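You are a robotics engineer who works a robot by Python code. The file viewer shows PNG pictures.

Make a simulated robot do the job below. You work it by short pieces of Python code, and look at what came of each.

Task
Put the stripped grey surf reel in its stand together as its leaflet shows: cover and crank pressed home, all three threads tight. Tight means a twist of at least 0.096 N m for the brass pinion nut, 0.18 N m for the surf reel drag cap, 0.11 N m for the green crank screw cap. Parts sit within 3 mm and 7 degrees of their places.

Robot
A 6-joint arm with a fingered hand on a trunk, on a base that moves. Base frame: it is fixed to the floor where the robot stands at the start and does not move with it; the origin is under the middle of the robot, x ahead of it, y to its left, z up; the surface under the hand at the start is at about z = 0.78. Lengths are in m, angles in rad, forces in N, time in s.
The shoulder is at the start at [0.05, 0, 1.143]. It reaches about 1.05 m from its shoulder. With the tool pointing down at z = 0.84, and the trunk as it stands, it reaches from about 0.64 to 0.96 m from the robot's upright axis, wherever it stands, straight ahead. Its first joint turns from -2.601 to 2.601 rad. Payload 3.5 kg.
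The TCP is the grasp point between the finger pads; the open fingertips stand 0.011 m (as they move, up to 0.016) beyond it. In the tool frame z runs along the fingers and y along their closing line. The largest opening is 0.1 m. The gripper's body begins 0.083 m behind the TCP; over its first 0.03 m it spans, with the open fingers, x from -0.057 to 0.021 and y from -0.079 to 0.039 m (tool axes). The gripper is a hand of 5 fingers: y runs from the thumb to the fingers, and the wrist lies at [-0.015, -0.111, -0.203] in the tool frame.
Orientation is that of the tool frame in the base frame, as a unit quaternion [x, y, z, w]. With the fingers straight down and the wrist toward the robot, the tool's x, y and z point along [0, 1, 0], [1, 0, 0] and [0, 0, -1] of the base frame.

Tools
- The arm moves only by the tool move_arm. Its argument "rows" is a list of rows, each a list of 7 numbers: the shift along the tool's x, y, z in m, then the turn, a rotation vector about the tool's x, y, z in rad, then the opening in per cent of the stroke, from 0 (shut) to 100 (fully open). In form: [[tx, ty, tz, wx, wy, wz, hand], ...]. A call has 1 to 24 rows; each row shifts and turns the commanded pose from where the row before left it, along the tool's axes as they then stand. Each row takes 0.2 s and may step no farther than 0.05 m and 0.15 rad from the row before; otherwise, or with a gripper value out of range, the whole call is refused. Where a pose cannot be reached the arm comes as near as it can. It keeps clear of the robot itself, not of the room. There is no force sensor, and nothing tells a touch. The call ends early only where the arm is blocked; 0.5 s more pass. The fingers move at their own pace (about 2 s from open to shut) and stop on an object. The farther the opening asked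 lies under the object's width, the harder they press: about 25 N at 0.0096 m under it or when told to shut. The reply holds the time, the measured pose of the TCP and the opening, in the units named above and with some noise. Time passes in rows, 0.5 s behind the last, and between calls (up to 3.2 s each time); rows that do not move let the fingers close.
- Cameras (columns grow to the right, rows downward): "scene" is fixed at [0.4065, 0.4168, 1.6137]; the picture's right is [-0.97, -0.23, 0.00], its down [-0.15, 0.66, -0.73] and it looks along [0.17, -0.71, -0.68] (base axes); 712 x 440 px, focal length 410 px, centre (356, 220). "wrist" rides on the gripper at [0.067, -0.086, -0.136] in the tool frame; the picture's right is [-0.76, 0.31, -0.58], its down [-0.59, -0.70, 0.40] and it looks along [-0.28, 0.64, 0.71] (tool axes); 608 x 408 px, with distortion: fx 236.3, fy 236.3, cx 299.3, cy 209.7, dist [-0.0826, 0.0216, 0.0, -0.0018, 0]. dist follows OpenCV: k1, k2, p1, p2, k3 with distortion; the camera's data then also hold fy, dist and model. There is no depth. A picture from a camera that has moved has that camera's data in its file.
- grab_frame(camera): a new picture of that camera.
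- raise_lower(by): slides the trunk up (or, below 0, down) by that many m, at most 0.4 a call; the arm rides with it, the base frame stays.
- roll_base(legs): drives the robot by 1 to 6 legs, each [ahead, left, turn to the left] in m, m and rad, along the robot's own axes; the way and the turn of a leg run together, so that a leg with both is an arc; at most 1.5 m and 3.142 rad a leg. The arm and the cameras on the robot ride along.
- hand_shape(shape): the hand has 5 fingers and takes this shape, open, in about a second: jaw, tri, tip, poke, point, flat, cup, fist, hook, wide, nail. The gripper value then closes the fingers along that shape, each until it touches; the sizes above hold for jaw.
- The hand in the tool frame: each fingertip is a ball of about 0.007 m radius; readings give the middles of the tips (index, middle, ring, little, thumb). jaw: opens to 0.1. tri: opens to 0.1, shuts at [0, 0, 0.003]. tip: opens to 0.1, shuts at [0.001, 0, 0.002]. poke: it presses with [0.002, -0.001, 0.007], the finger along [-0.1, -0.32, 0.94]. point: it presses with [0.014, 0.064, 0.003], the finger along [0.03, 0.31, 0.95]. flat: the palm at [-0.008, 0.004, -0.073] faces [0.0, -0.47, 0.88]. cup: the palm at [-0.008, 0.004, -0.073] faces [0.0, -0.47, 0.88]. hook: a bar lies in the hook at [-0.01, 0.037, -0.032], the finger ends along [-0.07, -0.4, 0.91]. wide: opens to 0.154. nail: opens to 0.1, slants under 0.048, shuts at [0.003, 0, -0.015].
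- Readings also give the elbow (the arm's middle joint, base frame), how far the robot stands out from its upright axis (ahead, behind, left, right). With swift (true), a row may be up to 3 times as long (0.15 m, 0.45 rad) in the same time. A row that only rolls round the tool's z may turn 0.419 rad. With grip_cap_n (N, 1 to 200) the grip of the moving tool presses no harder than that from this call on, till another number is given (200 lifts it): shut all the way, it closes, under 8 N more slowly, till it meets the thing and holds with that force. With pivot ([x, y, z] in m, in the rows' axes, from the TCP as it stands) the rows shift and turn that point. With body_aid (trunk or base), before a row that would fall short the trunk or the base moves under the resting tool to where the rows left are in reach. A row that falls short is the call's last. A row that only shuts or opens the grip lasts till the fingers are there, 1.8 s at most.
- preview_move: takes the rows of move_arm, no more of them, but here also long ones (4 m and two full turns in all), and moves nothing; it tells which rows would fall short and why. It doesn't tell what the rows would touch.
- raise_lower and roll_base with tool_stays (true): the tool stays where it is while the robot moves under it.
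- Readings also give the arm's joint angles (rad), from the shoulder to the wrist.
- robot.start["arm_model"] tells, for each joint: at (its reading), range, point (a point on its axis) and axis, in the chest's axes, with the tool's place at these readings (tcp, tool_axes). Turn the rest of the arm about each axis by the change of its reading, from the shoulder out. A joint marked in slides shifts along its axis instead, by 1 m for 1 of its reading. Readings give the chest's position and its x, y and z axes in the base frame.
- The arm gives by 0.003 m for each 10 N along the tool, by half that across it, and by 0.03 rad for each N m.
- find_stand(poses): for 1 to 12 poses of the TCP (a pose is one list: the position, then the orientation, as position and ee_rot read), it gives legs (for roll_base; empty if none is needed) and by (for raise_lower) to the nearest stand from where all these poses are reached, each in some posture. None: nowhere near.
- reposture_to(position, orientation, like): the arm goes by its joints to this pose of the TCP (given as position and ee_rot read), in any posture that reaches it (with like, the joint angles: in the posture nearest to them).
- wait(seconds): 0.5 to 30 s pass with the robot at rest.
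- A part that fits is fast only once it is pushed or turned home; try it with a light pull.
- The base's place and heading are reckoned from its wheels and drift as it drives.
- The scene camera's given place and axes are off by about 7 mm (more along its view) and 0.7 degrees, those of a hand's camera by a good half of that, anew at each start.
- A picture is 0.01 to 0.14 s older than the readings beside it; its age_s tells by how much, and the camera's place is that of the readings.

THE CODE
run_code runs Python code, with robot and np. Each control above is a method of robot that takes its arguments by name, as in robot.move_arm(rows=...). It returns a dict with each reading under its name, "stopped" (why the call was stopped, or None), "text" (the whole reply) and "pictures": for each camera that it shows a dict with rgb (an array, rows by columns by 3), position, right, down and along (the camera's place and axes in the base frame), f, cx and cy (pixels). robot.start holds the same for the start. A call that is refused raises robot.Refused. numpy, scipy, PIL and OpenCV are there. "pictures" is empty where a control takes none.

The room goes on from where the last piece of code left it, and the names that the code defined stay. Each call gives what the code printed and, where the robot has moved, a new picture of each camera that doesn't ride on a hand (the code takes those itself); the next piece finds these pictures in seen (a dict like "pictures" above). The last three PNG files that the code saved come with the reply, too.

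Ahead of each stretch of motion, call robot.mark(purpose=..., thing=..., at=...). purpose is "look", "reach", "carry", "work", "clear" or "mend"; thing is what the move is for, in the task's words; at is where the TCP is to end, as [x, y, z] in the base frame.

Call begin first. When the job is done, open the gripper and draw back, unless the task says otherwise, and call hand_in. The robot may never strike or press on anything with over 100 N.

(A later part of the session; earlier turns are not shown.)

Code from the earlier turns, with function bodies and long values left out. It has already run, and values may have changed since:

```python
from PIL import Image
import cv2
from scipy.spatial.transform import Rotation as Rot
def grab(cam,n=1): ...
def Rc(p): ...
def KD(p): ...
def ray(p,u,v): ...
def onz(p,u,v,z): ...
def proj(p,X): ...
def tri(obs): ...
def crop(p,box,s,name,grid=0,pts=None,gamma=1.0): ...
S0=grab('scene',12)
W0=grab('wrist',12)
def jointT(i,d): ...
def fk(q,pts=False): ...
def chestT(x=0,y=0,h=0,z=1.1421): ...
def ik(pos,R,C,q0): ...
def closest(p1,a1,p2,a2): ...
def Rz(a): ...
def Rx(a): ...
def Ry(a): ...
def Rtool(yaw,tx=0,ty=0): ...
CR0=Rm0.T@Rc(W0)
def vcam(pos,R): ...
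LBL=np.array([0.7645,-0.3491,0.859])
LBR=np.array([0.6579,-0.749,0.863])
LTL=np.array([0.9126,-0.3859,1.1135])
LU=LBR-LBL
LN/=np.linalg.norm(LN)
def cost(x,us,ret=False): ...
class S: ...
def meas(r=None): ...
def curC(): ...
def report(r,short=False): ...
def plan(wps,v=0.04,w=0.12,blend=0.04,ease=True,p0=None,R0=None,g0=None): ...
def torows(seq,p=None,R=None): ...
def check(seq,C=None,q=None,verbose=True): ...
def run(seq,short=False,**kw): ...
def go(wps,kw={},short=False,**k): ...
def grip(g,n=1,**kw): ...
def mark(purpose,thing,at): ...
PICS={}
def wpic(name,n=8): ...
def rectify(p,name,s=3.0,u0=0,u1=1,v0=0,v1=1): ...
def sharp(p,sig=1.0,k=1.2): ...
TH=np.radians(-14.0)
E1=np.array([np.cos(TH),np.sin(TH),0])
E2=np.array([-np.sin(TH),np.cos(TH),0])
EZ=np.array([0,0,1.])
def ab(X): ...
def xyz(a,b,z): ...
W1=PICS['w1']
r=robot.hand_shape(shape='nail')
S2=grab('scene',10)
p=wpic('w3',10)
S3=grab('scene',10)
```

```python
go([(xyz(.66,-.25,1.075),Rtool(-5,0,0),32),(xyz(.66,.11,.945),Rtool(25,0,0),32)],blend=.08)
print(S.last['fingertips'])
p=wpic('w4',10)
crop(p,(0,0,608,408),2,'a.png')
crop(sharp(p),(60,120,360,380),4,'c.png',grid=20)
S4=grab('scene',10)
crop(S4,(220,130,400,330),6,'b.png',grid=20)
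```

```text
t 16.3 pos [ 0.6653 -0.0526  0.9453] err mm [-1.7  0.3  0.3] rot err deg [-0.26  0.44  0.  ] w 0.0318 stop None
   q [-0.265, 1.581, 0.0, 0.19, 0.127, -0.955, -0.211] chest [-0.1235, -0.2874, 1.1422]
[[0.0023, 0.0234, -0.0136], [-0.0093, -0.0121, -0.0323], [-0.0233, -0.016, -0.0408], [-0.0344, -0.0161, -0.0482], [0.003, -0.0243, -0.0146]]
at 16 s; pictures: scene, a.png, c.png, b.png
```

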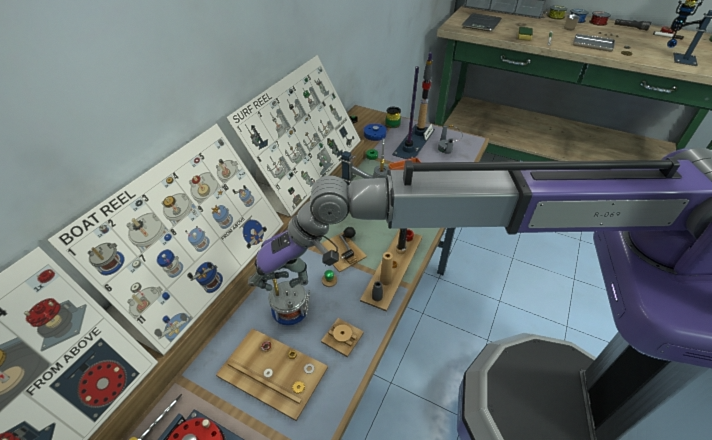

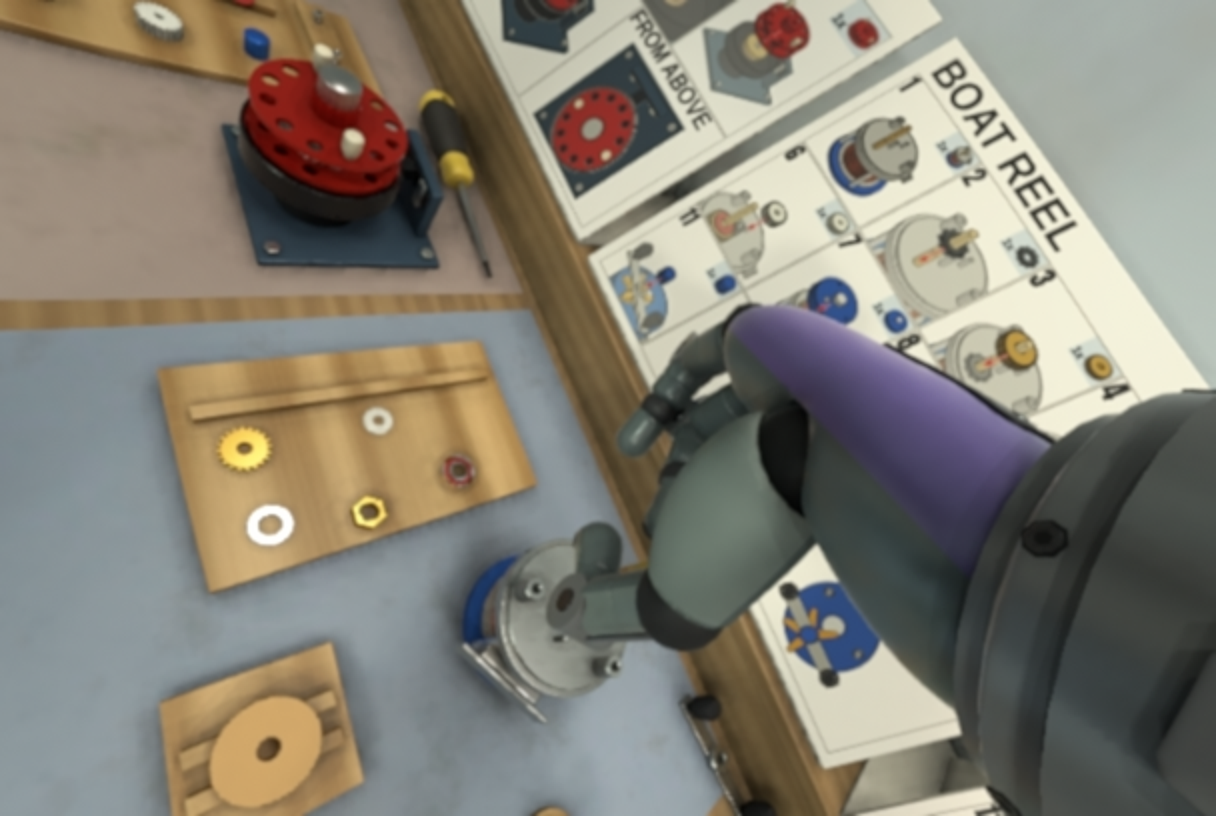

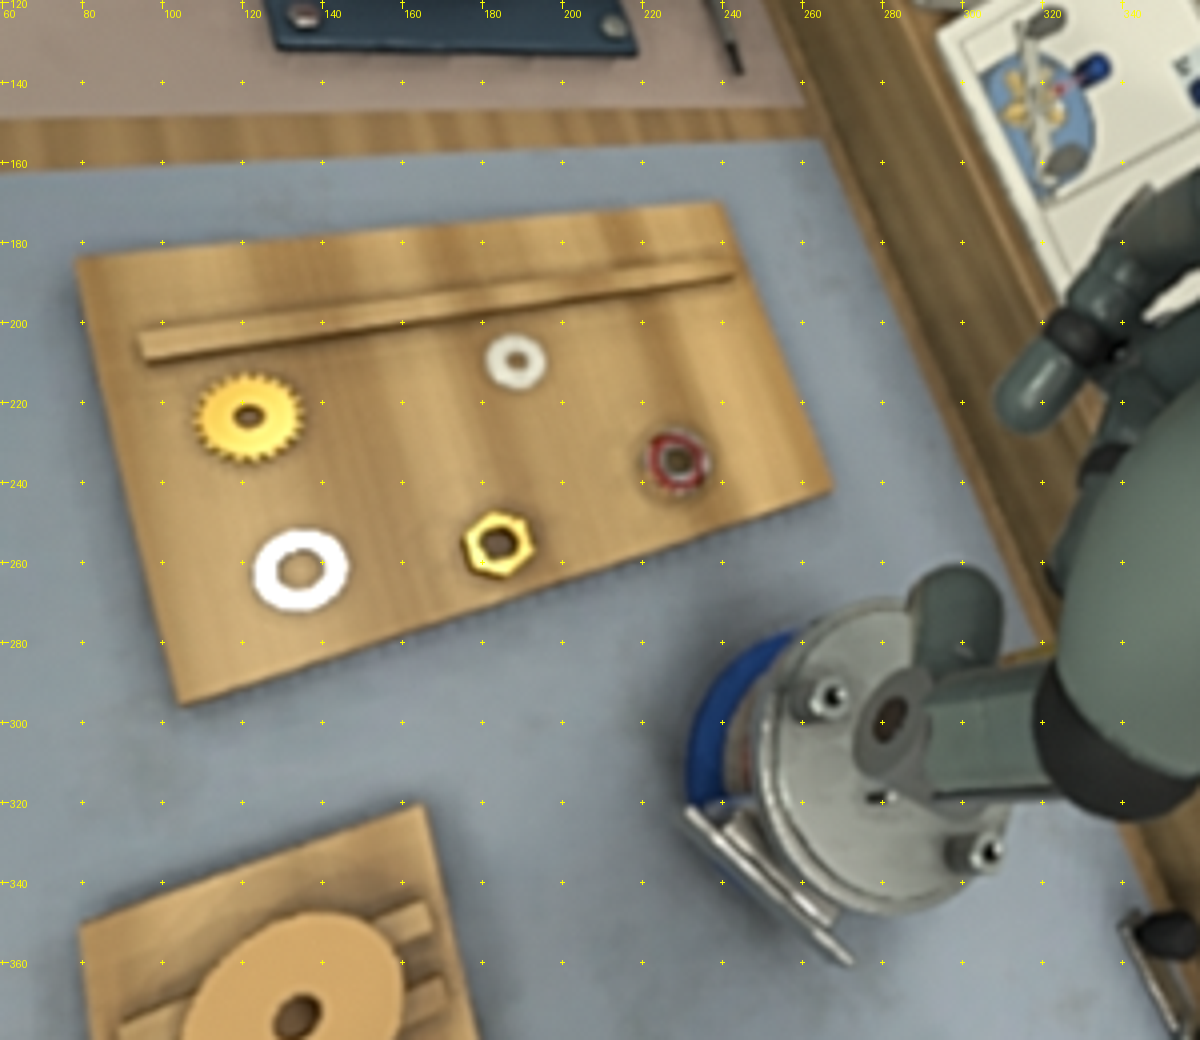

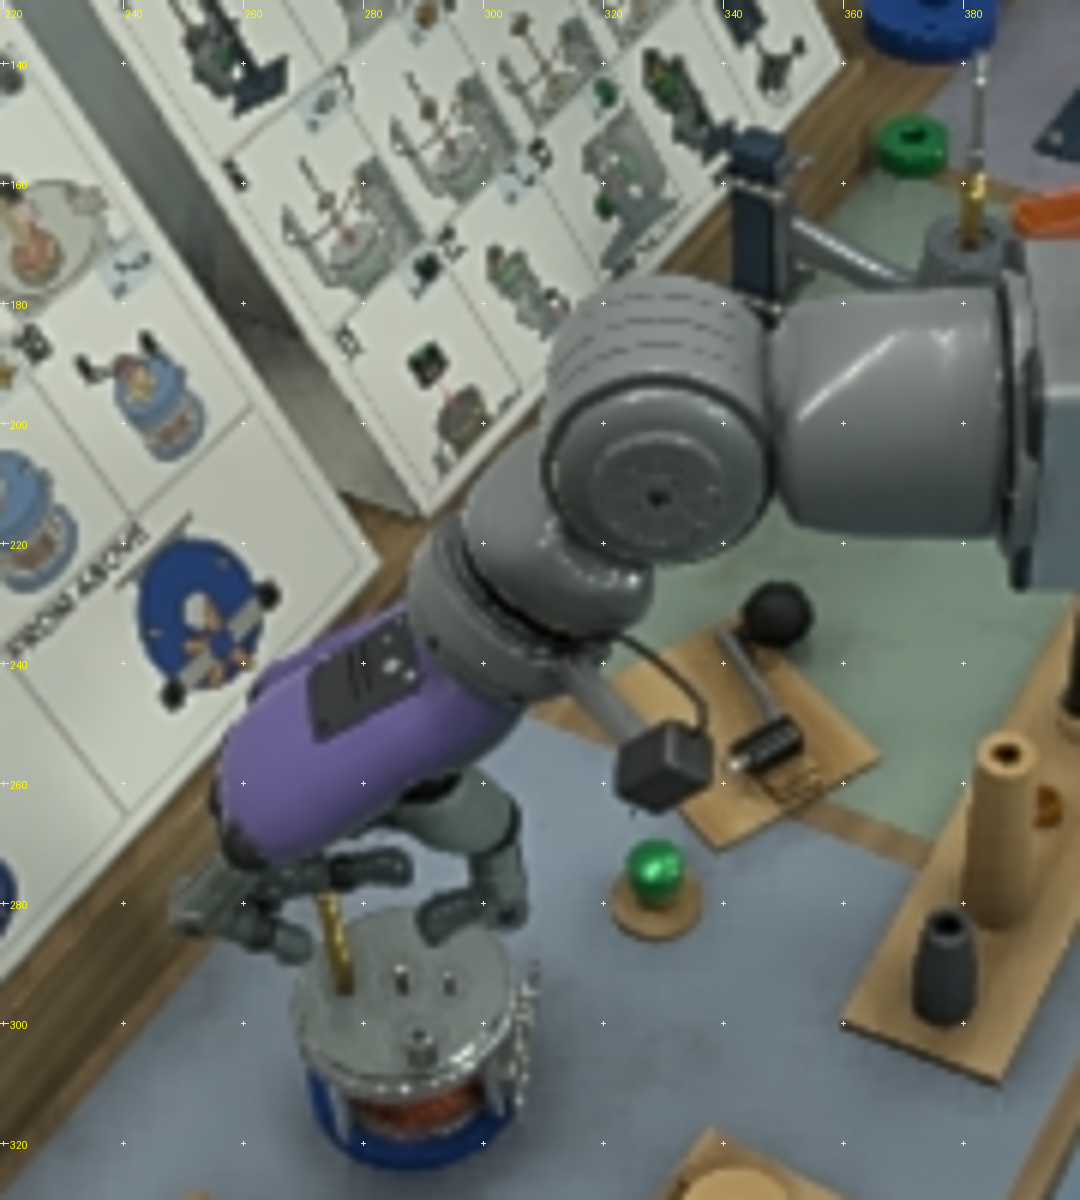

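```python
q=robot.grab_frame(camera='wrist');print(q.keys());w=q['pictures']['wrist'];print(w['position'],w['along'],PICS['w4']['position'],PICS['w4']['along'])
for k,p in PICS.items():
    T=p['C']@fk(p['q'])
    print(k,'camInTool',(p['Rt'].T@(p['position']-p['tcp'])).round(4),'rot',np.degrees(Rot.from_matrix(CR0.T@p['Rt'].T@Rc(p)).as_rotvec()).round(2),'fk-meas',((T[:3,3]-p['tcp'])*1e3).round(1),np.degrees(Rot.from_matrix(T[:3,:3]@p['Rt'].T).as_rotvec()).round(2),p['base'],p['C'][:3,3],p['C'][:3,2])
print(S.last['text'])
crop(sharp(PICS['w4']),(100,190,250,290),8,'a.png',grid=10)
crop(sharp(S0),(210,320,330,425),9,'b.png',grid=10)
```

```text
dict_keys(['stopped', 'text', 'taken', 'pictures'])
[ 0.5609 -0.0284  1.0811] [ 0.6958  0.0107 -0.7181] [ 0.5609 -0.0284  1.0811] [ 0.6958  0.0107 -0.7181]
w0 camInTool [ 0.0675 -0.0852 -0.1345] rot [ 0. -0. -0.] fk-meas [ 0.2  2.  -0. ] [ 0.14  0.07 -0.06] [0.0013, -0.0009, 0.002] [ 0.0005 -0.001   1.1421] [ 0.0001 -0.0008  1.    ]
w1 camInTool [ 0.0662 -0.0857 -0.1356] rot [-0.09  0.22 -0.16] fk-meas [0.7 0.8 1.3] [-0.16  0.01 -0.01] [0.0013, -0.0009, 0.002] [ 0.0009 -0.0011  1.1421] [ 0.0004 -0.0009  1.    ]
w2 camInTool [ 0.0669 -0.0853 -0.137 ] rot [ 0.01  0.15 -0.18] fk-meas [1.6 1.2 1.5] [-0.   -0.03  0.02] [-0.124, -0.2905, -0.002] [-0.1231 -0.2876  1.1419] [ 0.0007 -0.0003  1.    ]
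w3 camInTool [ 0.0681 -0.0859 -0.135 ] rot [-0.06  0.05 -0.13] fk-meas [-1.2 -0.3 -0.8] [-0.01  0.07 -0.07] [-0.124, -0.2905, -0.002] [-0.1245 -0.2898  1.1412] [ 0.0007 -0.0001  1.    ]
w4 camInTool [ 0.0659 -0.0856 -0.1351] rot [-0.04  0.17  0.04] fk-meas [ 0.5  0.4 -0.9] [ 0.05  0.11 -0.06] [-0.124, -0.2905, -0.002] [-0.1235 -0.2874  1.1422] [0.001  0.0011 1.    ]
clock: 16.3
position: [0.6653, -0.0526, 0.9453]
ee_rot: [0.537, 0.843, -0.004, -0.002]
grip_width: 0.0318
shape: nail
fingertips: [[0.0023, 0.0234, -0.0136], [-0.0093, -0.0121, -0.0323], [-0.0233, -0.016, -0.0408], [-0.0344, -0.0161, -0.0482], [0.003, -0.0243, -0.0146]]
joint angles: [-0.265, 1.581, 0.0, 0.19, 0.127, -0.955, -0.211]
elbow: [0.4767, -0.1391, 1.1498]
joints allow a turn about the tool's z of: [2.094, -1.571]
trunk travel left (down, up): [-0.638, 0.072]
robot x, y, heading: [-0.124, -0.2905, -0.002]
stands out: [0.849, 0.342, 0.31, 0.31]
chest position: [-0.1235, -0.2874, 1.1422]
chest axes: [[1.0, -0.0015, -0.001], [0.0015, 1.0, -0.0011], [0.001, 0.0011, 1.0]]
at 16 s; pictures: a.png, b.png
```

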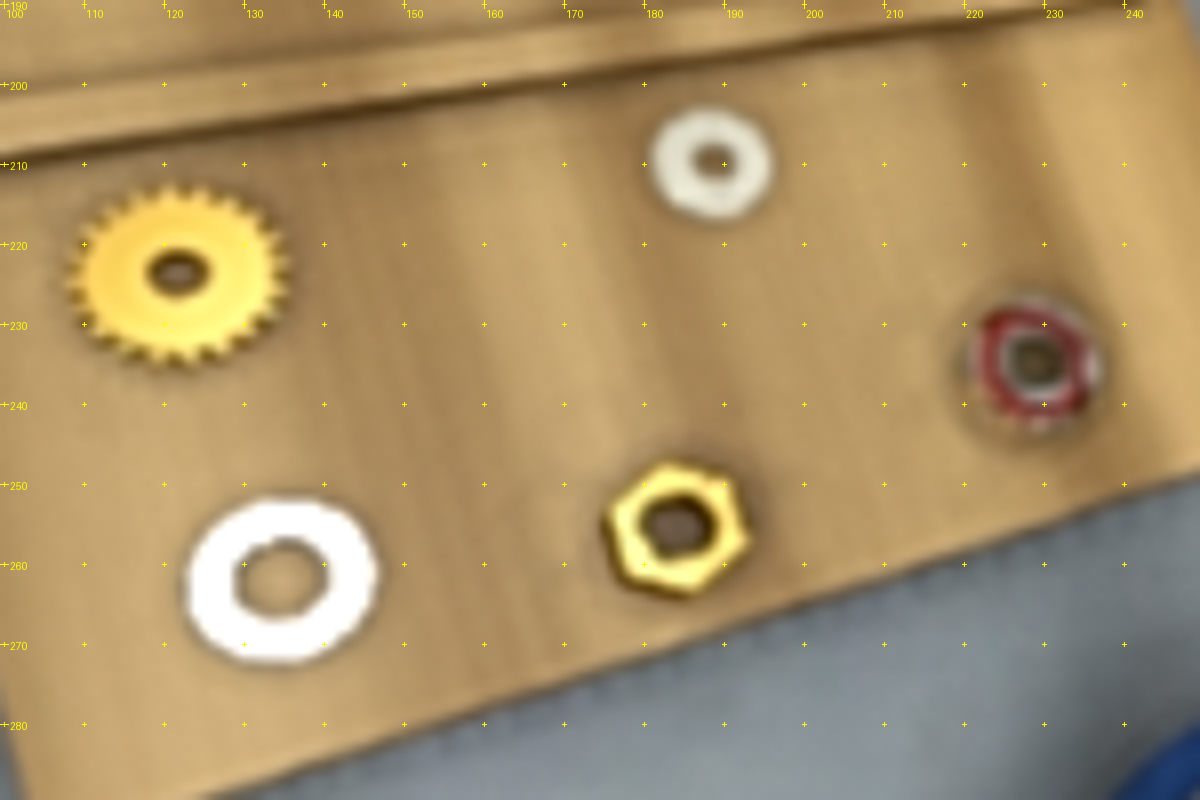

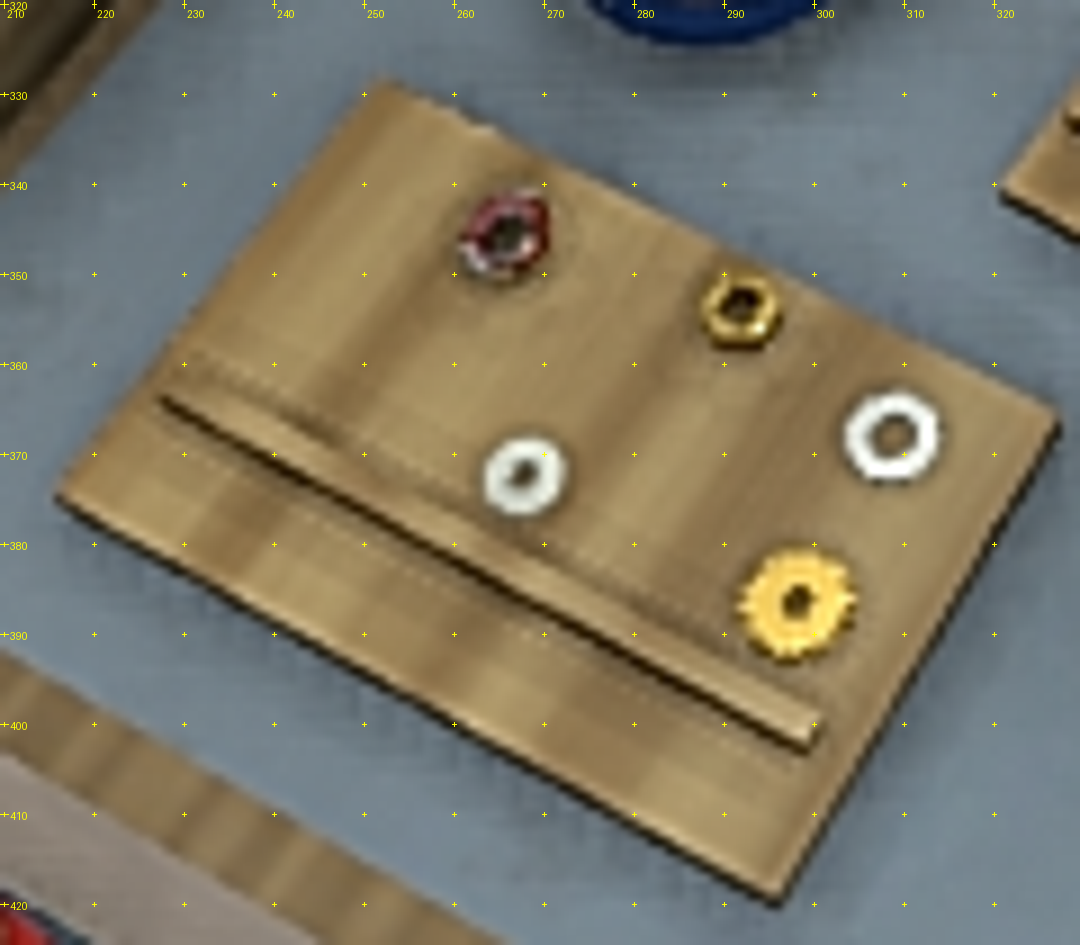

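```python
def pj(p,X):
    c=(np.atleast_2d(X)-p['position'])@Rc(p);x=c[:,0]/c[:,2];y=c[:,1]/c[:,2];r2=x*x+y*y;D=KD(p)[1]
    k=1+D[0]*r2+D[1]*r2*r2;xd=x*k+D[3]*(r2+2*x*x);yd=y*k+2*D[3]*x*y
    return np.c_[xd*p['f']+p['cx'],yd*p['f']+p['cy']]
def warp(p,O,U,V,nu,nv,img=None):
    uu,vv=np.meshgrid(np.arange(nu),np.arange(nv));X=O+uu.reshape(-1,1)*U+vv.reshape(-1,1)*V
    uv=pj(p,X).astype(np.float32);im=(p['rgb'] if img is None else img).astype(np.float32)
    return cv2.remap(im,uv[:,0].reshape(nv,nu),uv[:,1].reshape(nv,nu),cv2.INTER_CUBIC)
PICS['S']=S0
FREE=np.array([(4,4),(603,4),(603,180),(370,143),(300,185),(296,235),(250,300),(250,403),(4,403)],np.float32)
def visible(k,uv):
    if k[0]=='S': return np.all((uv>3)&(uv<[708,436]))
    return all(cv2.pointPolygonTest(FREE,(float(u),float(v)),False)>0 for u,v in uv)
OBS={}
def cam(k): return PICS[k]
def match(ref,X,U,V,k,half=14,srch=10,camf=None,thr=.85):
    camf=camf or cam;a=camf(ref);b=camf(k)
    cs=np.array([X+i*half*U+j*half*V for i in(-1,1) for j in(-1,1)])
    if ((cs-b['position'])@b['along']).min()<.05 or not visible(ref,pj(a,cs)) or not visible(k,pj(b,cs)): return None
    A=warp(a,X-half*(U+V),U,V,2*half+1,2*half+1).mean(2);n=half+srch
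    B=warp(b,X-n*(U+V),U,V,2*n+1,2*n+1).mean(2)
    A=cv2.GaussianBlur(A,(0,0),1.);B=cv2.GaussianBlur(B,(0,0),1.)
    M=cv2.matchTemplate(B,A,cv2.TM_CCOEFF_NORMED);j,i=np.unravel_index(M.argmax(),M.shape)
    if M[j,i]<thr or min(i,j)==0 or max(i,j)==2*srch: return None
    z=M[j-1:j+2,i-1:i+2];g=np.array([z[1,2]-z[1,0],z[2,1]-z[0,1]])/2
    H=np.array([[z[1,2]+z[1,0]-2*z[1,1],(z[2,2]+z[0,0]-z[0,2]-z[2,0])/4],[0,z[2,1]+z[0,1]-2*z[1,1]]]);H[1,0]=H[0,1]
    if np.linalg.eigvalsh(H).max()>-.004: return None
    d=-np.linalg.solve(H,g)
    if np.abs(d).max()>1: return None
    return pj(b,X+(i-srch+d[0])*U+(j-srch+d[1])*V)[0]
uL=LU/np.linalg.norm(LU)*1e-3;vL=np.cross(LN,uL)
im=warp(PICS['w1'],LBL,uL,vL,414,300).mean(2)
fs=cv2.goodFeaturesToTrack(cv2.GaussianBlur(im,(0,0),1.5),90,.03,22,blockSize=11)[:,0]
LEAF={}
for n,(u,v) in enumerate(fs):
    if 100<u<230 and v<25: continue
    X=LBL+u*uL+v*vL;o={'w1':pj(PICS['w1'],X)[0]}
    for k in['w0','w2','w3','S']:
        m=match('w1',X,uL,vL,k,srch=16,thr=.8)
        if m is not None:o[k]=m
    if len(o)>2: OBS['L%d'%n]=o;LEAF['L%d'%n]=X
print(len(OBS),{k:sum(k in o for o in OBS.values()) for k in PICS})
crop(sharp(PICS['w3']),(100,195,230,325),9,'a.png',grid=10)
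crop(sharp(PICS['w2']),(0,220,140,370),8,'b.png',grid=10)
crop(sharp(S0),(320,130,400,220),13,'c.png',grid=10)
```

```text
75 {'w0': 63, 'w1': 75, 'w2': 75, 'w3': 50, 'w4': 0, 'S': 74}
at 16 s; pictures: a.png, b.png, c.png
```

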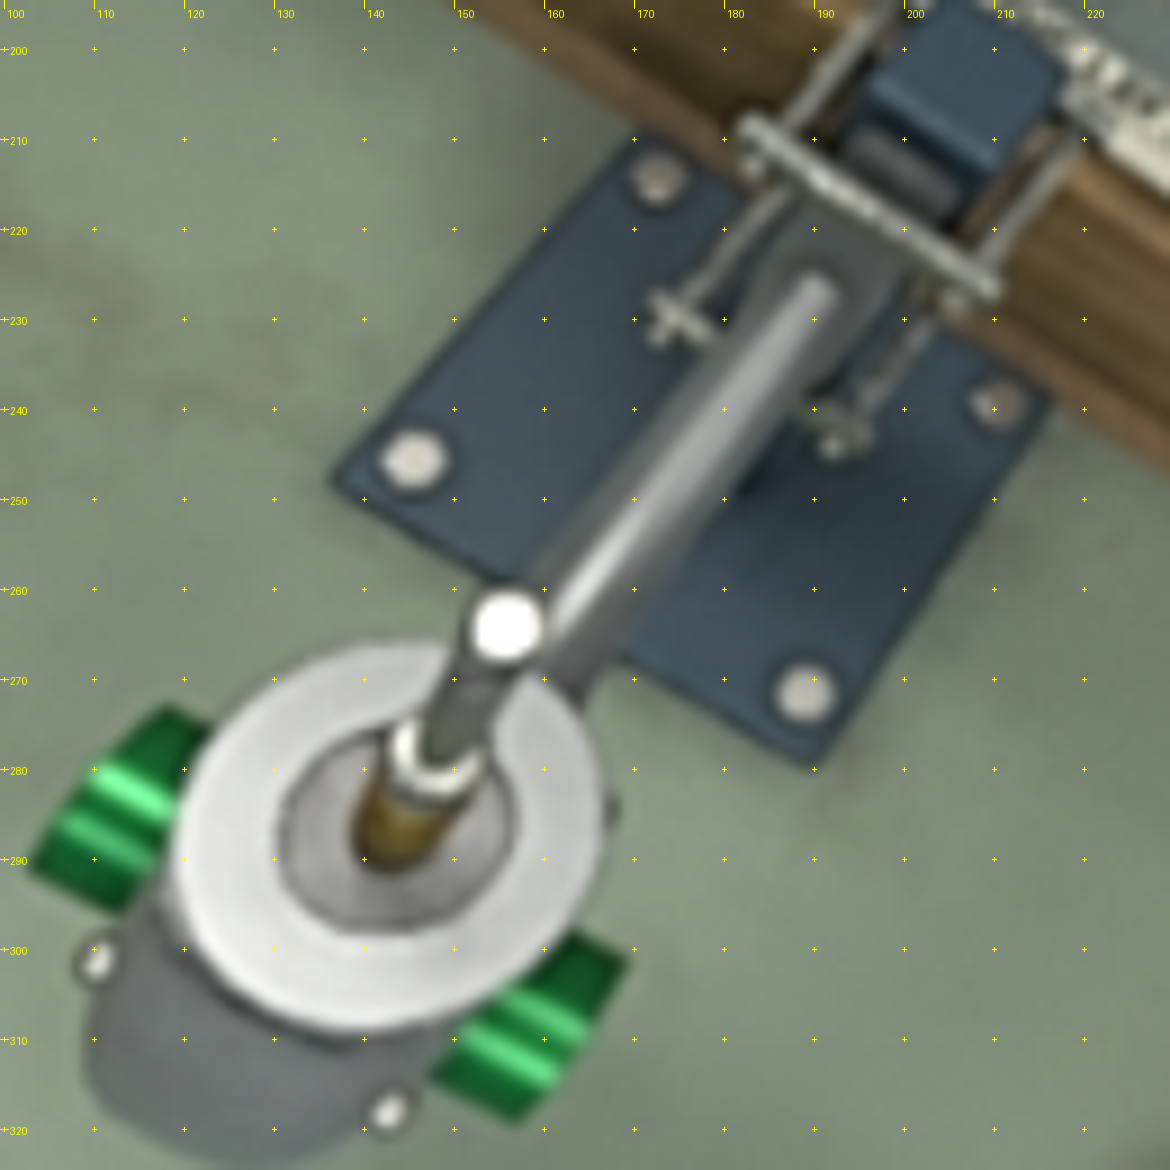

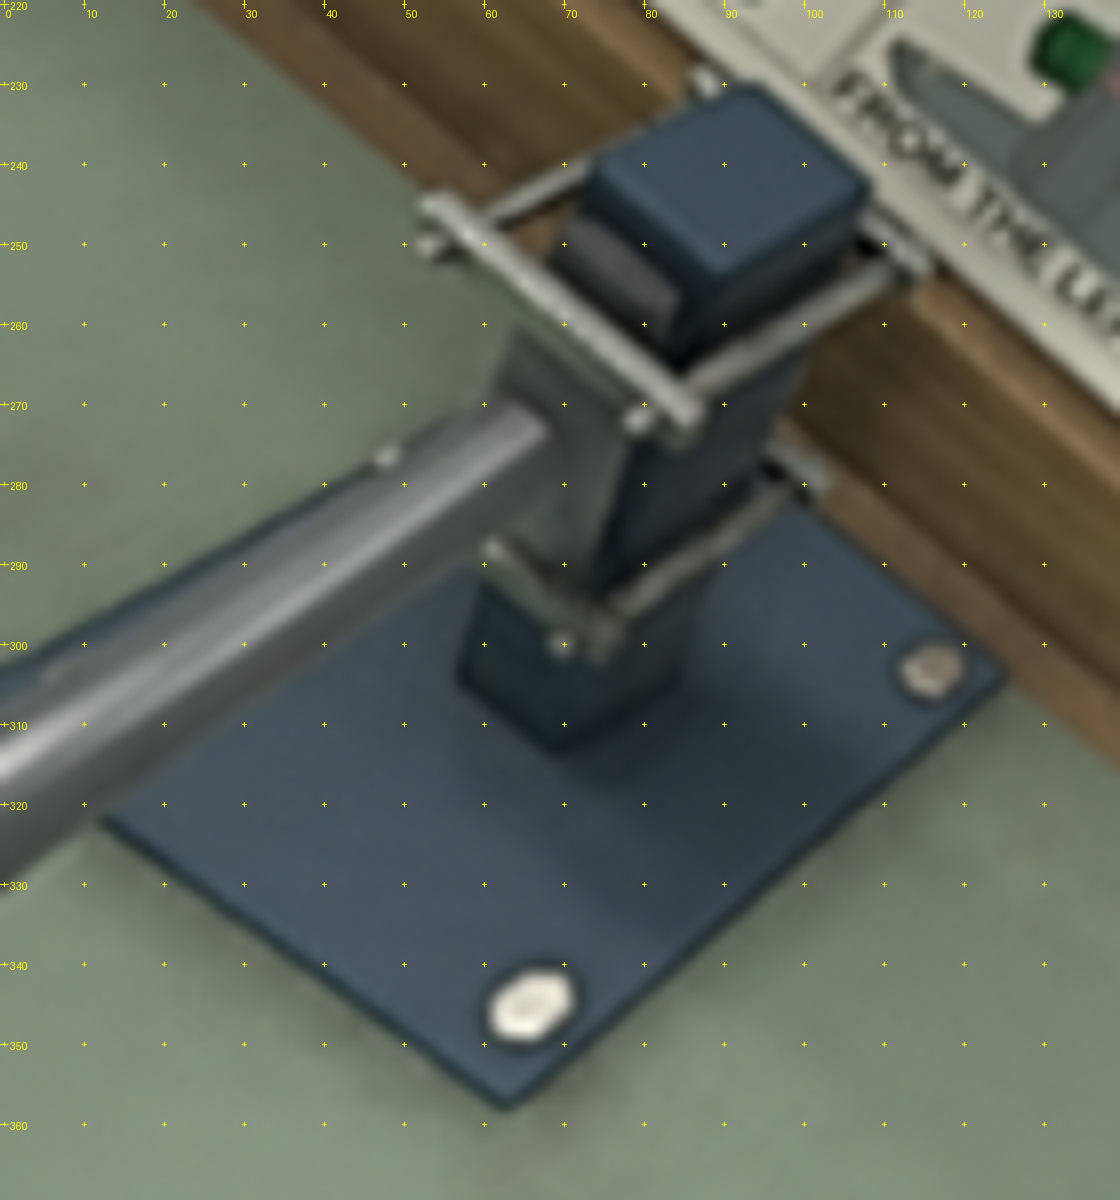

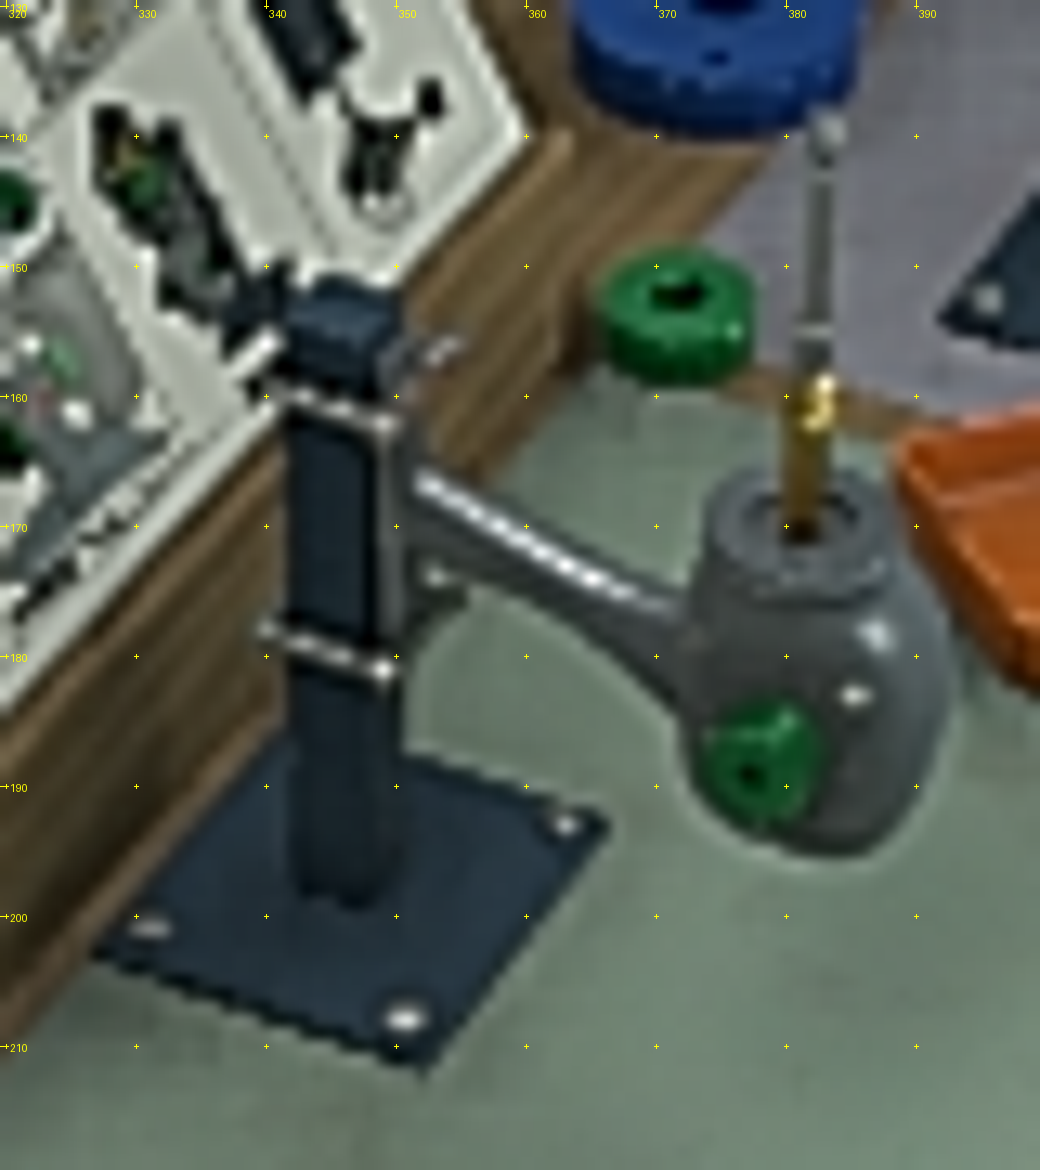

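```python
def blob(p,u,v,r,sign=1,ch=None):
    g=p['rgb'].mean(2) if ch is None else ch(p['rgb'])
    g=g*sign
    for it in range(4):
        xs=np.arange(-r,r+.01,.25);xx,yy=np.meshgrid(xs,xs);m=xx**2+yy**2<=r*r
        w=cv2.remap(g.astype(np.float32),(xx+u).astype(np.float32),(yy+v).astype(np.float32),cv2.INTER_CUBIC)
        th=(np.percentile(w[m],98)+np.percentile(w[m],15))/2;k=(w>th)&m
        u+=xx[k].mean();v+=yy[k].mean()
    return np.array([u,v])
def B(k,u,v,r,sign=1): return blob(PICS[k],u,v,r,sign)
OBS['scFR']={'w3':B('w3',188.9,271.5,6),'w2':B('w2',66,345,8),'S':B('S',363,192.9,2),'w0':B('w0',216.1,216.6,3.5),'w1':B('w1',61,347.3,8)}
OBS['scFL']={'w3':B('w3',145.5,245.6,6),'S':B('S',350.6,207.8,2.5)}
OBS['scBL']={'w3':B('w3',172.5,214.3,4.5),'S':B('S',331.1,200.9,2.2)}
OBS['scBR']={'w3':B('w3',210.3,239.3,4),'w2':B('w2',116,303.3,6),'w1':B('w1',113.3,305,6)}
OBS['shafttop']={'w3':B('w3',155.8,264.1,6),'S':np.array([383.1,138.7]),'w0':np.array([214.2,158.2])}
OBS['housing']={'w3':np.array([142.9,287.1]),'S':np.array([381.3,170.0]),'w0':np.array([194.7,192.])}
OBS['gear']={'w4':B('w4',121.7,223.5,6.5,-1),'S':B('S',298,386.3,3.5,-1)}
OBS['washerL']={'w4':B('w4',134.6,261.7,8,-1),'S':B('S',308.7,367.9,3.7,-1)}
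OBS['washerS']={'w4':B('w4',188.6,209.6,5,-1),'S':B('S',267.8,372.2,3,-1)}
OBS['nut']={'w4':B('w4',184.2,255.2,6,-1),'S':B('S',291.9,353.4,3,-1)}
OBS['bearing']={'w4':np.array([229.0,234.9]),'S':np.array([265.8,345.4])}
OBS['star']={'w0':B('w0',168.3,318.9,4,-1),'S':np.array([437.3,193.7])}
OBS['cover']={'w0':np.array([289.2,258.6]),'S':np.array([371.7,152.0]),'w1':np.array([217.3,389.5]),'w2':np.array([219.2,386.9])}
for k in OBS:
    if k[0]!='L': print(k,{a:b.round(1) for a,b in OBS[k].items()})
STAND={'w0':0,'w1':0}
CAL=dict(he=np.zeros(6),sc=np.zeros(6),base={0:np.zeros(3)},pic={},X={})
def corr(k,p=None,cal=None,usepic=True):
    cal=cal or CAL;p=PICS[k] if p is None else p;R=Rc(p);o=np.array(p['position'],float)
    d=cal['sc'] if k[0]=='S' else cal['he']
    o=o+R@d[:3];R=R@Rot.from_rotvec(d[3:]).as_matrix()
    if k[0]!='S':
        if usepic and k in cal['pic']:
            e=cal['pic'][k];o=o+e[:3];R=Rot.from_rotvec(e[3:]).as_matrix()@R
        st=STAND.get(k,1)
        if st in cal['base']:
            b=cal['base'][st];Q=Rot.from_rotvec([0,0,b[2]]).as_matrix();c=np.array([.6,-.5,0]);o=Q@(o-c)+c+[b[0],b[1],0];R=Q@R
    q=dict(p);q.update(position=o,right=R[:,0],down=R[:,1],along=R[:,2]);return q
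def cam(k): return corr(k)
from scipy.sparse import lil_matrix
EXTRA=[]
def BA(sp=.0004,sr=.0005,verbose=True):
    names=[n for n in OBS if len(OBS[n])>1];pk=sorted({k for n in names for k in OBS[n] if k[0]!='S'});sts=sorted({STAND.get(k,1) for k in pk}-{1})
    X0=np.array([CAL['X'][n] if n in CAL['X'] else tri([(cam(k),*uv) for k,uv in OBS[n].items()])[0] for n in names])
    x0=np.r_[CAL['he'],CAL['sc'],np.array([CAL['base'].get(s,np.zeros(3)) for s in sts]).ravel(),np.array([CAL['pic'].get(k,np.zeros(6)) for k in pk]).ravel()]
    nc=len(x0);allk=sorted({k for n in names for k in OBS[n]})
    ob={k:(np.array([i for i,n in enumerate(names) if k in OBS[n]]),np.array([OBS[n][k] for n in names if k in OBS[n]])) for k in allk}
    def unpack(x):
        i=12+3*len(sts)
        return dict(he=x[:6],sc=x[6:12],base={s:x[12+3*j:15+3*j] for j,s in enumerate(sts)},pic={k:x[i+6*j:i+6*j+6] for j,k in enumerate(pk)})
    def resc(x,X):
        c=unpack(x);return np.concatenate([((pj(corr(k,cal=c),X[ob[k][0]])-ob[k][1])/.25).ravel() for k in allk])
    pri=np.r_[[.003]*3,[.006]*3,[.012]*3,[.02]*3,[.02,.02,.02]*len(sts),([sp]*3+[sr]*3)*len(pk)]
    idx=np.concatenate([np.repeat(ob[k][0],2) for k in allk]);x=x0.copy();X=X0.copy()
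    def extra(x): 
        c=unpack(x);return np.concatenate([f(c) for f in EXTRA]) if EXTRA else np.zeros(0)
    for it in range(6):
        r=resc(x,X);J=np.zeros((len(r),nc+X.size));re=extra(x);Je=np.zeros((len(re),nc+X.size))
        for i in range(nc):
            d=x.copy();d[i]+=1e-6;J[:,i]=(resc(d,X)-r)/1e-6
            if i<12 and len(re): Je[:,i]=(extra(d)-re)/1e-6
        for a in range(3):
            d=X.copy();d[:,a]+=1e-6;J[np.arange(len(r)),nc+3*idx+a]=(resc(x,d)-r)/1e-6
        w=1/(1+(r/2.5)**2) if it>0 else np.ones(len(r))
        H=J.T@(J*w[:,None])+Je.T@Je;g=J.T@(r*w)+Je.T@re;H[np.arange(nc),np.arange(nc)]+=1/pri**2;g[:nc]+=x/pri**2
        d=-np.linalg.solve(H,g);x+=d[:nc];X+=d[nc:].reshape(-1,3)
    CAL.update(unpack(x));CAL['X']={n:X[i] for i,n in enumerate(names)};sd=np.sqrt(np.diag(np.linalg.inv(H)));CAL['sd']={n:sd[nc+3*i:nc+3*i+3] for i,n in enumerate(names)}
    if verbose:
        print('he mm',(x[:3]*1e3).round(2),'deg',np.degrees(x[3:6]).round(2),'sd',(sd[:3]*1e3).round(2),np.degrees(sd[3:6]).round(2))
        print('sc mm',(x[6:9]*1e3).round(1),np.degrees(x[9:12]).round(2),'base',CAL['base'],'extra',extra(x).round(1))
        for k in allk:
            e=pj(cam(k),X[ob[k][0]])-ob[k][1];pc=CAL['pic'].get(k,np.zeros(6))
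            print(k,len(e),'rms',np.sqrt((e**2).mean()).round(2),'mean',e.mean(0).round(2),(pc[:3]*1e3).round(2),np.degrees(pc[3:]).round(2))
def show(*ns):
    for n in ns or [n for n in CAL['X'] if n[0] not in 'LMP']:
        X=CAL['X'][n];print(n,X,'ab',ab(X)[:2],'sd',(CAL['sd'][n]*1e3).round(1),{k:tuple((pj(cam(k),X)[0]-uv).round(1).tolist()) for k,uv in OBS[n].items()})
BA();show()
```

```text
scFR {'w3': array([189. , 271.7]), 'w2': array([ 65.9, 345.3]), 'S': array([363.6, 190.8]), 'w0': array([216.2, 216.8]), 'w1': array([ 61.2, 347.3])}
scFL {'w3': array([145.5, 245.6]), 'S': array([350.7, 207.9])}
scBL {'w3': array([172.6, 214.6]), 'S': array([331.2, 200.9])}
scBR {'w3': array([209.9, 239.6]), 'w2': array([115.8, 303.5]), 'w1': array([113. , 304.9])}
shafttop {'w3': array([155.9, 264.2]), 'S': array([383.1, 138.7]), 'w0': array([214.2, 158.2])}
housing {'w3': array([142.9, 287.1]), 'S': array([381.3, 170. ]), 'w0': array([194.7, 192. ])}
gear {'w4': array([121.7, 223.6]), 'S': array([298.1, 386.4])}
washerL {'w4': array([134.7, 261.8]), 'S': array([308.7, 367.9])}
washerS {'w4': array([188.8, 209.7]), 'S': array([267.7, 372.4])}
nut {'w4': array([184.5, 255.2]), 'S': array([291.7, 353.3])}
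bearing {'w4': array([229. , 234.9]), 'S': array([265.8, 345.4])}
star {'w0': array([168.4, 319.2]), 'S': array([437.3, 193.7])}
cover {'w0': array([289.2, 258.6]), 'S': array([371.7, 152. ]), 'w1': array([217.3, 389.5]), 'w2': array([219.2, 386.9])}
he mm [-2.27  5.14 -7.67] deg [0.11 0.13 0.18] sd [1.78 1.51 1.36] [0.13 0.11 0.12]
sc mm [  0.3 -12.7  13. ] [-0.88  0.32 -0.1 ] base {0: array([ 0.0008, -0.0008,  0.002 ])} extra []
S 86 rms 0.09 mean [-0.  0.] [0. 0. 0.] [0. 0. 0.]
w0 68 rms 0.1 mean [0.01 0.  ] [-0.03 -0.09  0.14] [-0.01 -0.01 -0.01]
w1 78 rms 0.05 mean [ 0. -0.] [0.03 0.09 0.13] [-0.02 -0.    0.01]
w2 78 rms 0.05 mean [-0.01  0.  ] [-0.01  0.32 -0.93] [0.02 0.03 0.01]
w3 56 rms 0.08 mean [ 0.01 -0.  ] [-0.02 -0.36  0.71] [ 0.   -0.02 -0.01]
w4 5 rms 0.03 mean [-0.01 -0.  ] [ 0.02  0.06 -0.04] [0. 0. 0.]
scFR [ 0.6046 -0.5663  0.792 ] ab [ 0.7237 -0.4032] sd [1.8 1.7 2.5] {'w3': (0.5, 0.2), 'w2': (-0.1, -0.0), 'S': (-0.6, 0.6), 'w0': (0.5, -0.5), 'w1': (-0.1, 0.1)}
scFL [ 0.6255 -0.4885  0.7867] ab [ 0.7251 -0.3227] sd [1.8 1.8 2.5] {'w3': (0.0, -0.0), 'S': (0.0, 0.0)}
scBL [ 0.6922 -0.5056  0.7875] ab [ 0.7939 -0.3231] sd [2.  1.9 2.5] {'w3': (-0.1, 0.2), 'S': (-0.4, -0.2)}
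scBR [ 0.6751 -0.5827  0.7823] ab [ 0.796  -0.4021] sd [2.1 1.8 3.3] {'w3': (0.1, -0.2), 'w2': (0.0, 0.1), 'w1': (-0.1, -0.0)}
shafttop [ 0.5436 -0.5098  1.0283] ab [ 0.6508 -0.3631] sd [1.5 1.7 1.9] {'w3': (0.0, 0.0), 'S': (-0.2, -0.1), 'w0': (-0.1, 0.0)}
housing [ 0.5426 -0.5091  0.9276] ab [ 0.6497 -0.3627] sd [1.6 1.7 2.1] {'w3': (0.1, -0.0), 'S': (0.0, -0.1), 'w0': (-0.2, 0.0)}
gear [0.6031 0.0664 0.7899] ab [0.5691 0.2104] sd [1.5 2.  3.8] {'w4': (0.0, -0.0), 'S': (0.1, 0.0)}
washerL [0.5946 0.0228 0.7877] ab [0.5714 0.166 ] sd [1.5 1.8 4.1] {'w4': (0.0, -0.0), 'S': (0.1, 0.0)}
washerS [0.6761 0.0512 0.7871] ab [0.6436 0.2133] sd [1.6 2.  3.9] {'w4': (-0.1, 0.0), 'S': (-0.1, -0.1)}
nut [0.6393 0.002  0.7935] ab [0.6198 0.1566] sd [1.5 1.8 4.3] {'w4': (-0.0, 0.0), 'S': (-0.0, -0.0)}
bearing [ 0.7013 -0.0035  0.792 ] ab [0.6813 0.1662] sd [1.8 1.9 4.2] {'w4': (-0.0, 0.0), 'S': (-0.0, -0.0)}
star [ 0.377  -0.6017  0.7971] ab [ 0.5114 -0.4926] sd [1.8 1.7 2.7] {'w0': (0.1, -0.1), 'S': (0.2, 0.1)}
cover [ 0.6181 -0.7767  0.7966] ab [ 0.7876 -0.6041] sd [2.  1.8 2.9] {'w0': (0.3, 0.6), 'S': (0.3, -0.0), 'w1': (-0.1, -0.2), 'w2': (-0.1, -0.1)}
at 16 s; pictures: none, as the robot has not moved
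```

```python
OBS['scFR']['S']=np.array([363.0,192.9])
CPN=np.mean([p['Rt'].T@(p['position']-p['tcp']) for k,p in PICS.items() if k[0]=='w'],0)
CRN=Rot.from_matrix([p['Rt'].T@Rc(p) for k,p in PICS.items() if k[0]=='w']).mean().as_matrix()
print(CPN,CRN.T)
def toolcam(cal=None,img=None):
    p=dict(position=CPN,right=CRN[:,0],down=CRN[:,1],along=CRN[:,2],f=236.3,fy=236.3,cx=299.3,cy=209.7,dist=W0['dist'],rgb=img)
    return corr('wx',p,cal) if cal!=0 else p
def sph(c,X,r,n=40):
    d=X-c['position'];d/=np.linalg.norm(d);a=np.cross(d,[0,0,1.]);a/=np.linalg.norm(a);b=np.cross(d,a)
    t=np.linspace(0,2*np.pi,n,endpoint=False)[:,None];return pj(c,X+r*(np.cos(t)*a+np.sin(t)*b))
BA()
ims=[]
for k,box in(('w4',(265,185,345,325)),('w2',(245,175,345,355))):
    p=PICS[k]
    for cal in(0,None):
        c=toolcam(cal);pts=np.r_[sph(c,p['tips'][0],.007),sph(c,p['tips'][4],.007)]
        ims.append(crop(sharp(p),box,7 if k=='w4' else 6,None,grid=10,pts=pts,gamma=.7))
def side(ims,name):
    I=Image.new('RGB',(sum(i.width for i in ims),max(i.height for i in ims)));x=0
    for i in ims: I.paste(i,(x,0));x+=i.width
    I.save(name)
side(ims[:2],'a.png');side(ims[2:],'b.png')
```

```text
[ 0.0669 -0.0856 -0.1355] [[-0.7571  0.3072 -0.5765]
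 [-0.5888 -0.7032  0.3986]
 [-0.283   0.6413  0.7132]]
he mm [-2.26  5.57 -7.77] deg [0.13 0.09 0.22] sd [1.78 1.5  1.36] [0.13 0.11 0.12]
sc mm [  0.5 -13.5  13.2] [-0.91  0.33 -0.11] base {0: array([ 0.0008, -0.0008,  0.0021])} extra []
S 86 rms 0.08 mean [-0. -0.] [0. 0. 0.] [0. 0. 0.]
w0 68 rms 0.08 mean [0.01 0.  ] [-0.04 -0.08  0.16] [-0.01 -0.01 -0.01]
w1 78 rms 0.05 mean [-0. -0.] [0.04 0.08 0.12] [-0.02 -0.    0.01]
w2 78 rms 0.05 mean [-0.01  0.  ] [-0.01  0.32 -0.92] [0.02 0.03 0.01]
w3 56 rms 0.06 mean [ 0.01 -0.  ] [-0.02 -0.34  0.67] [ 0.   -0.02 -0.01]
w4 5 rms 0.03 mean [-0. -0.] [ 0.03  0.05 -0.03] [ 0. -0.  0.]
at 16 s; pictures: a.png, b.png
```

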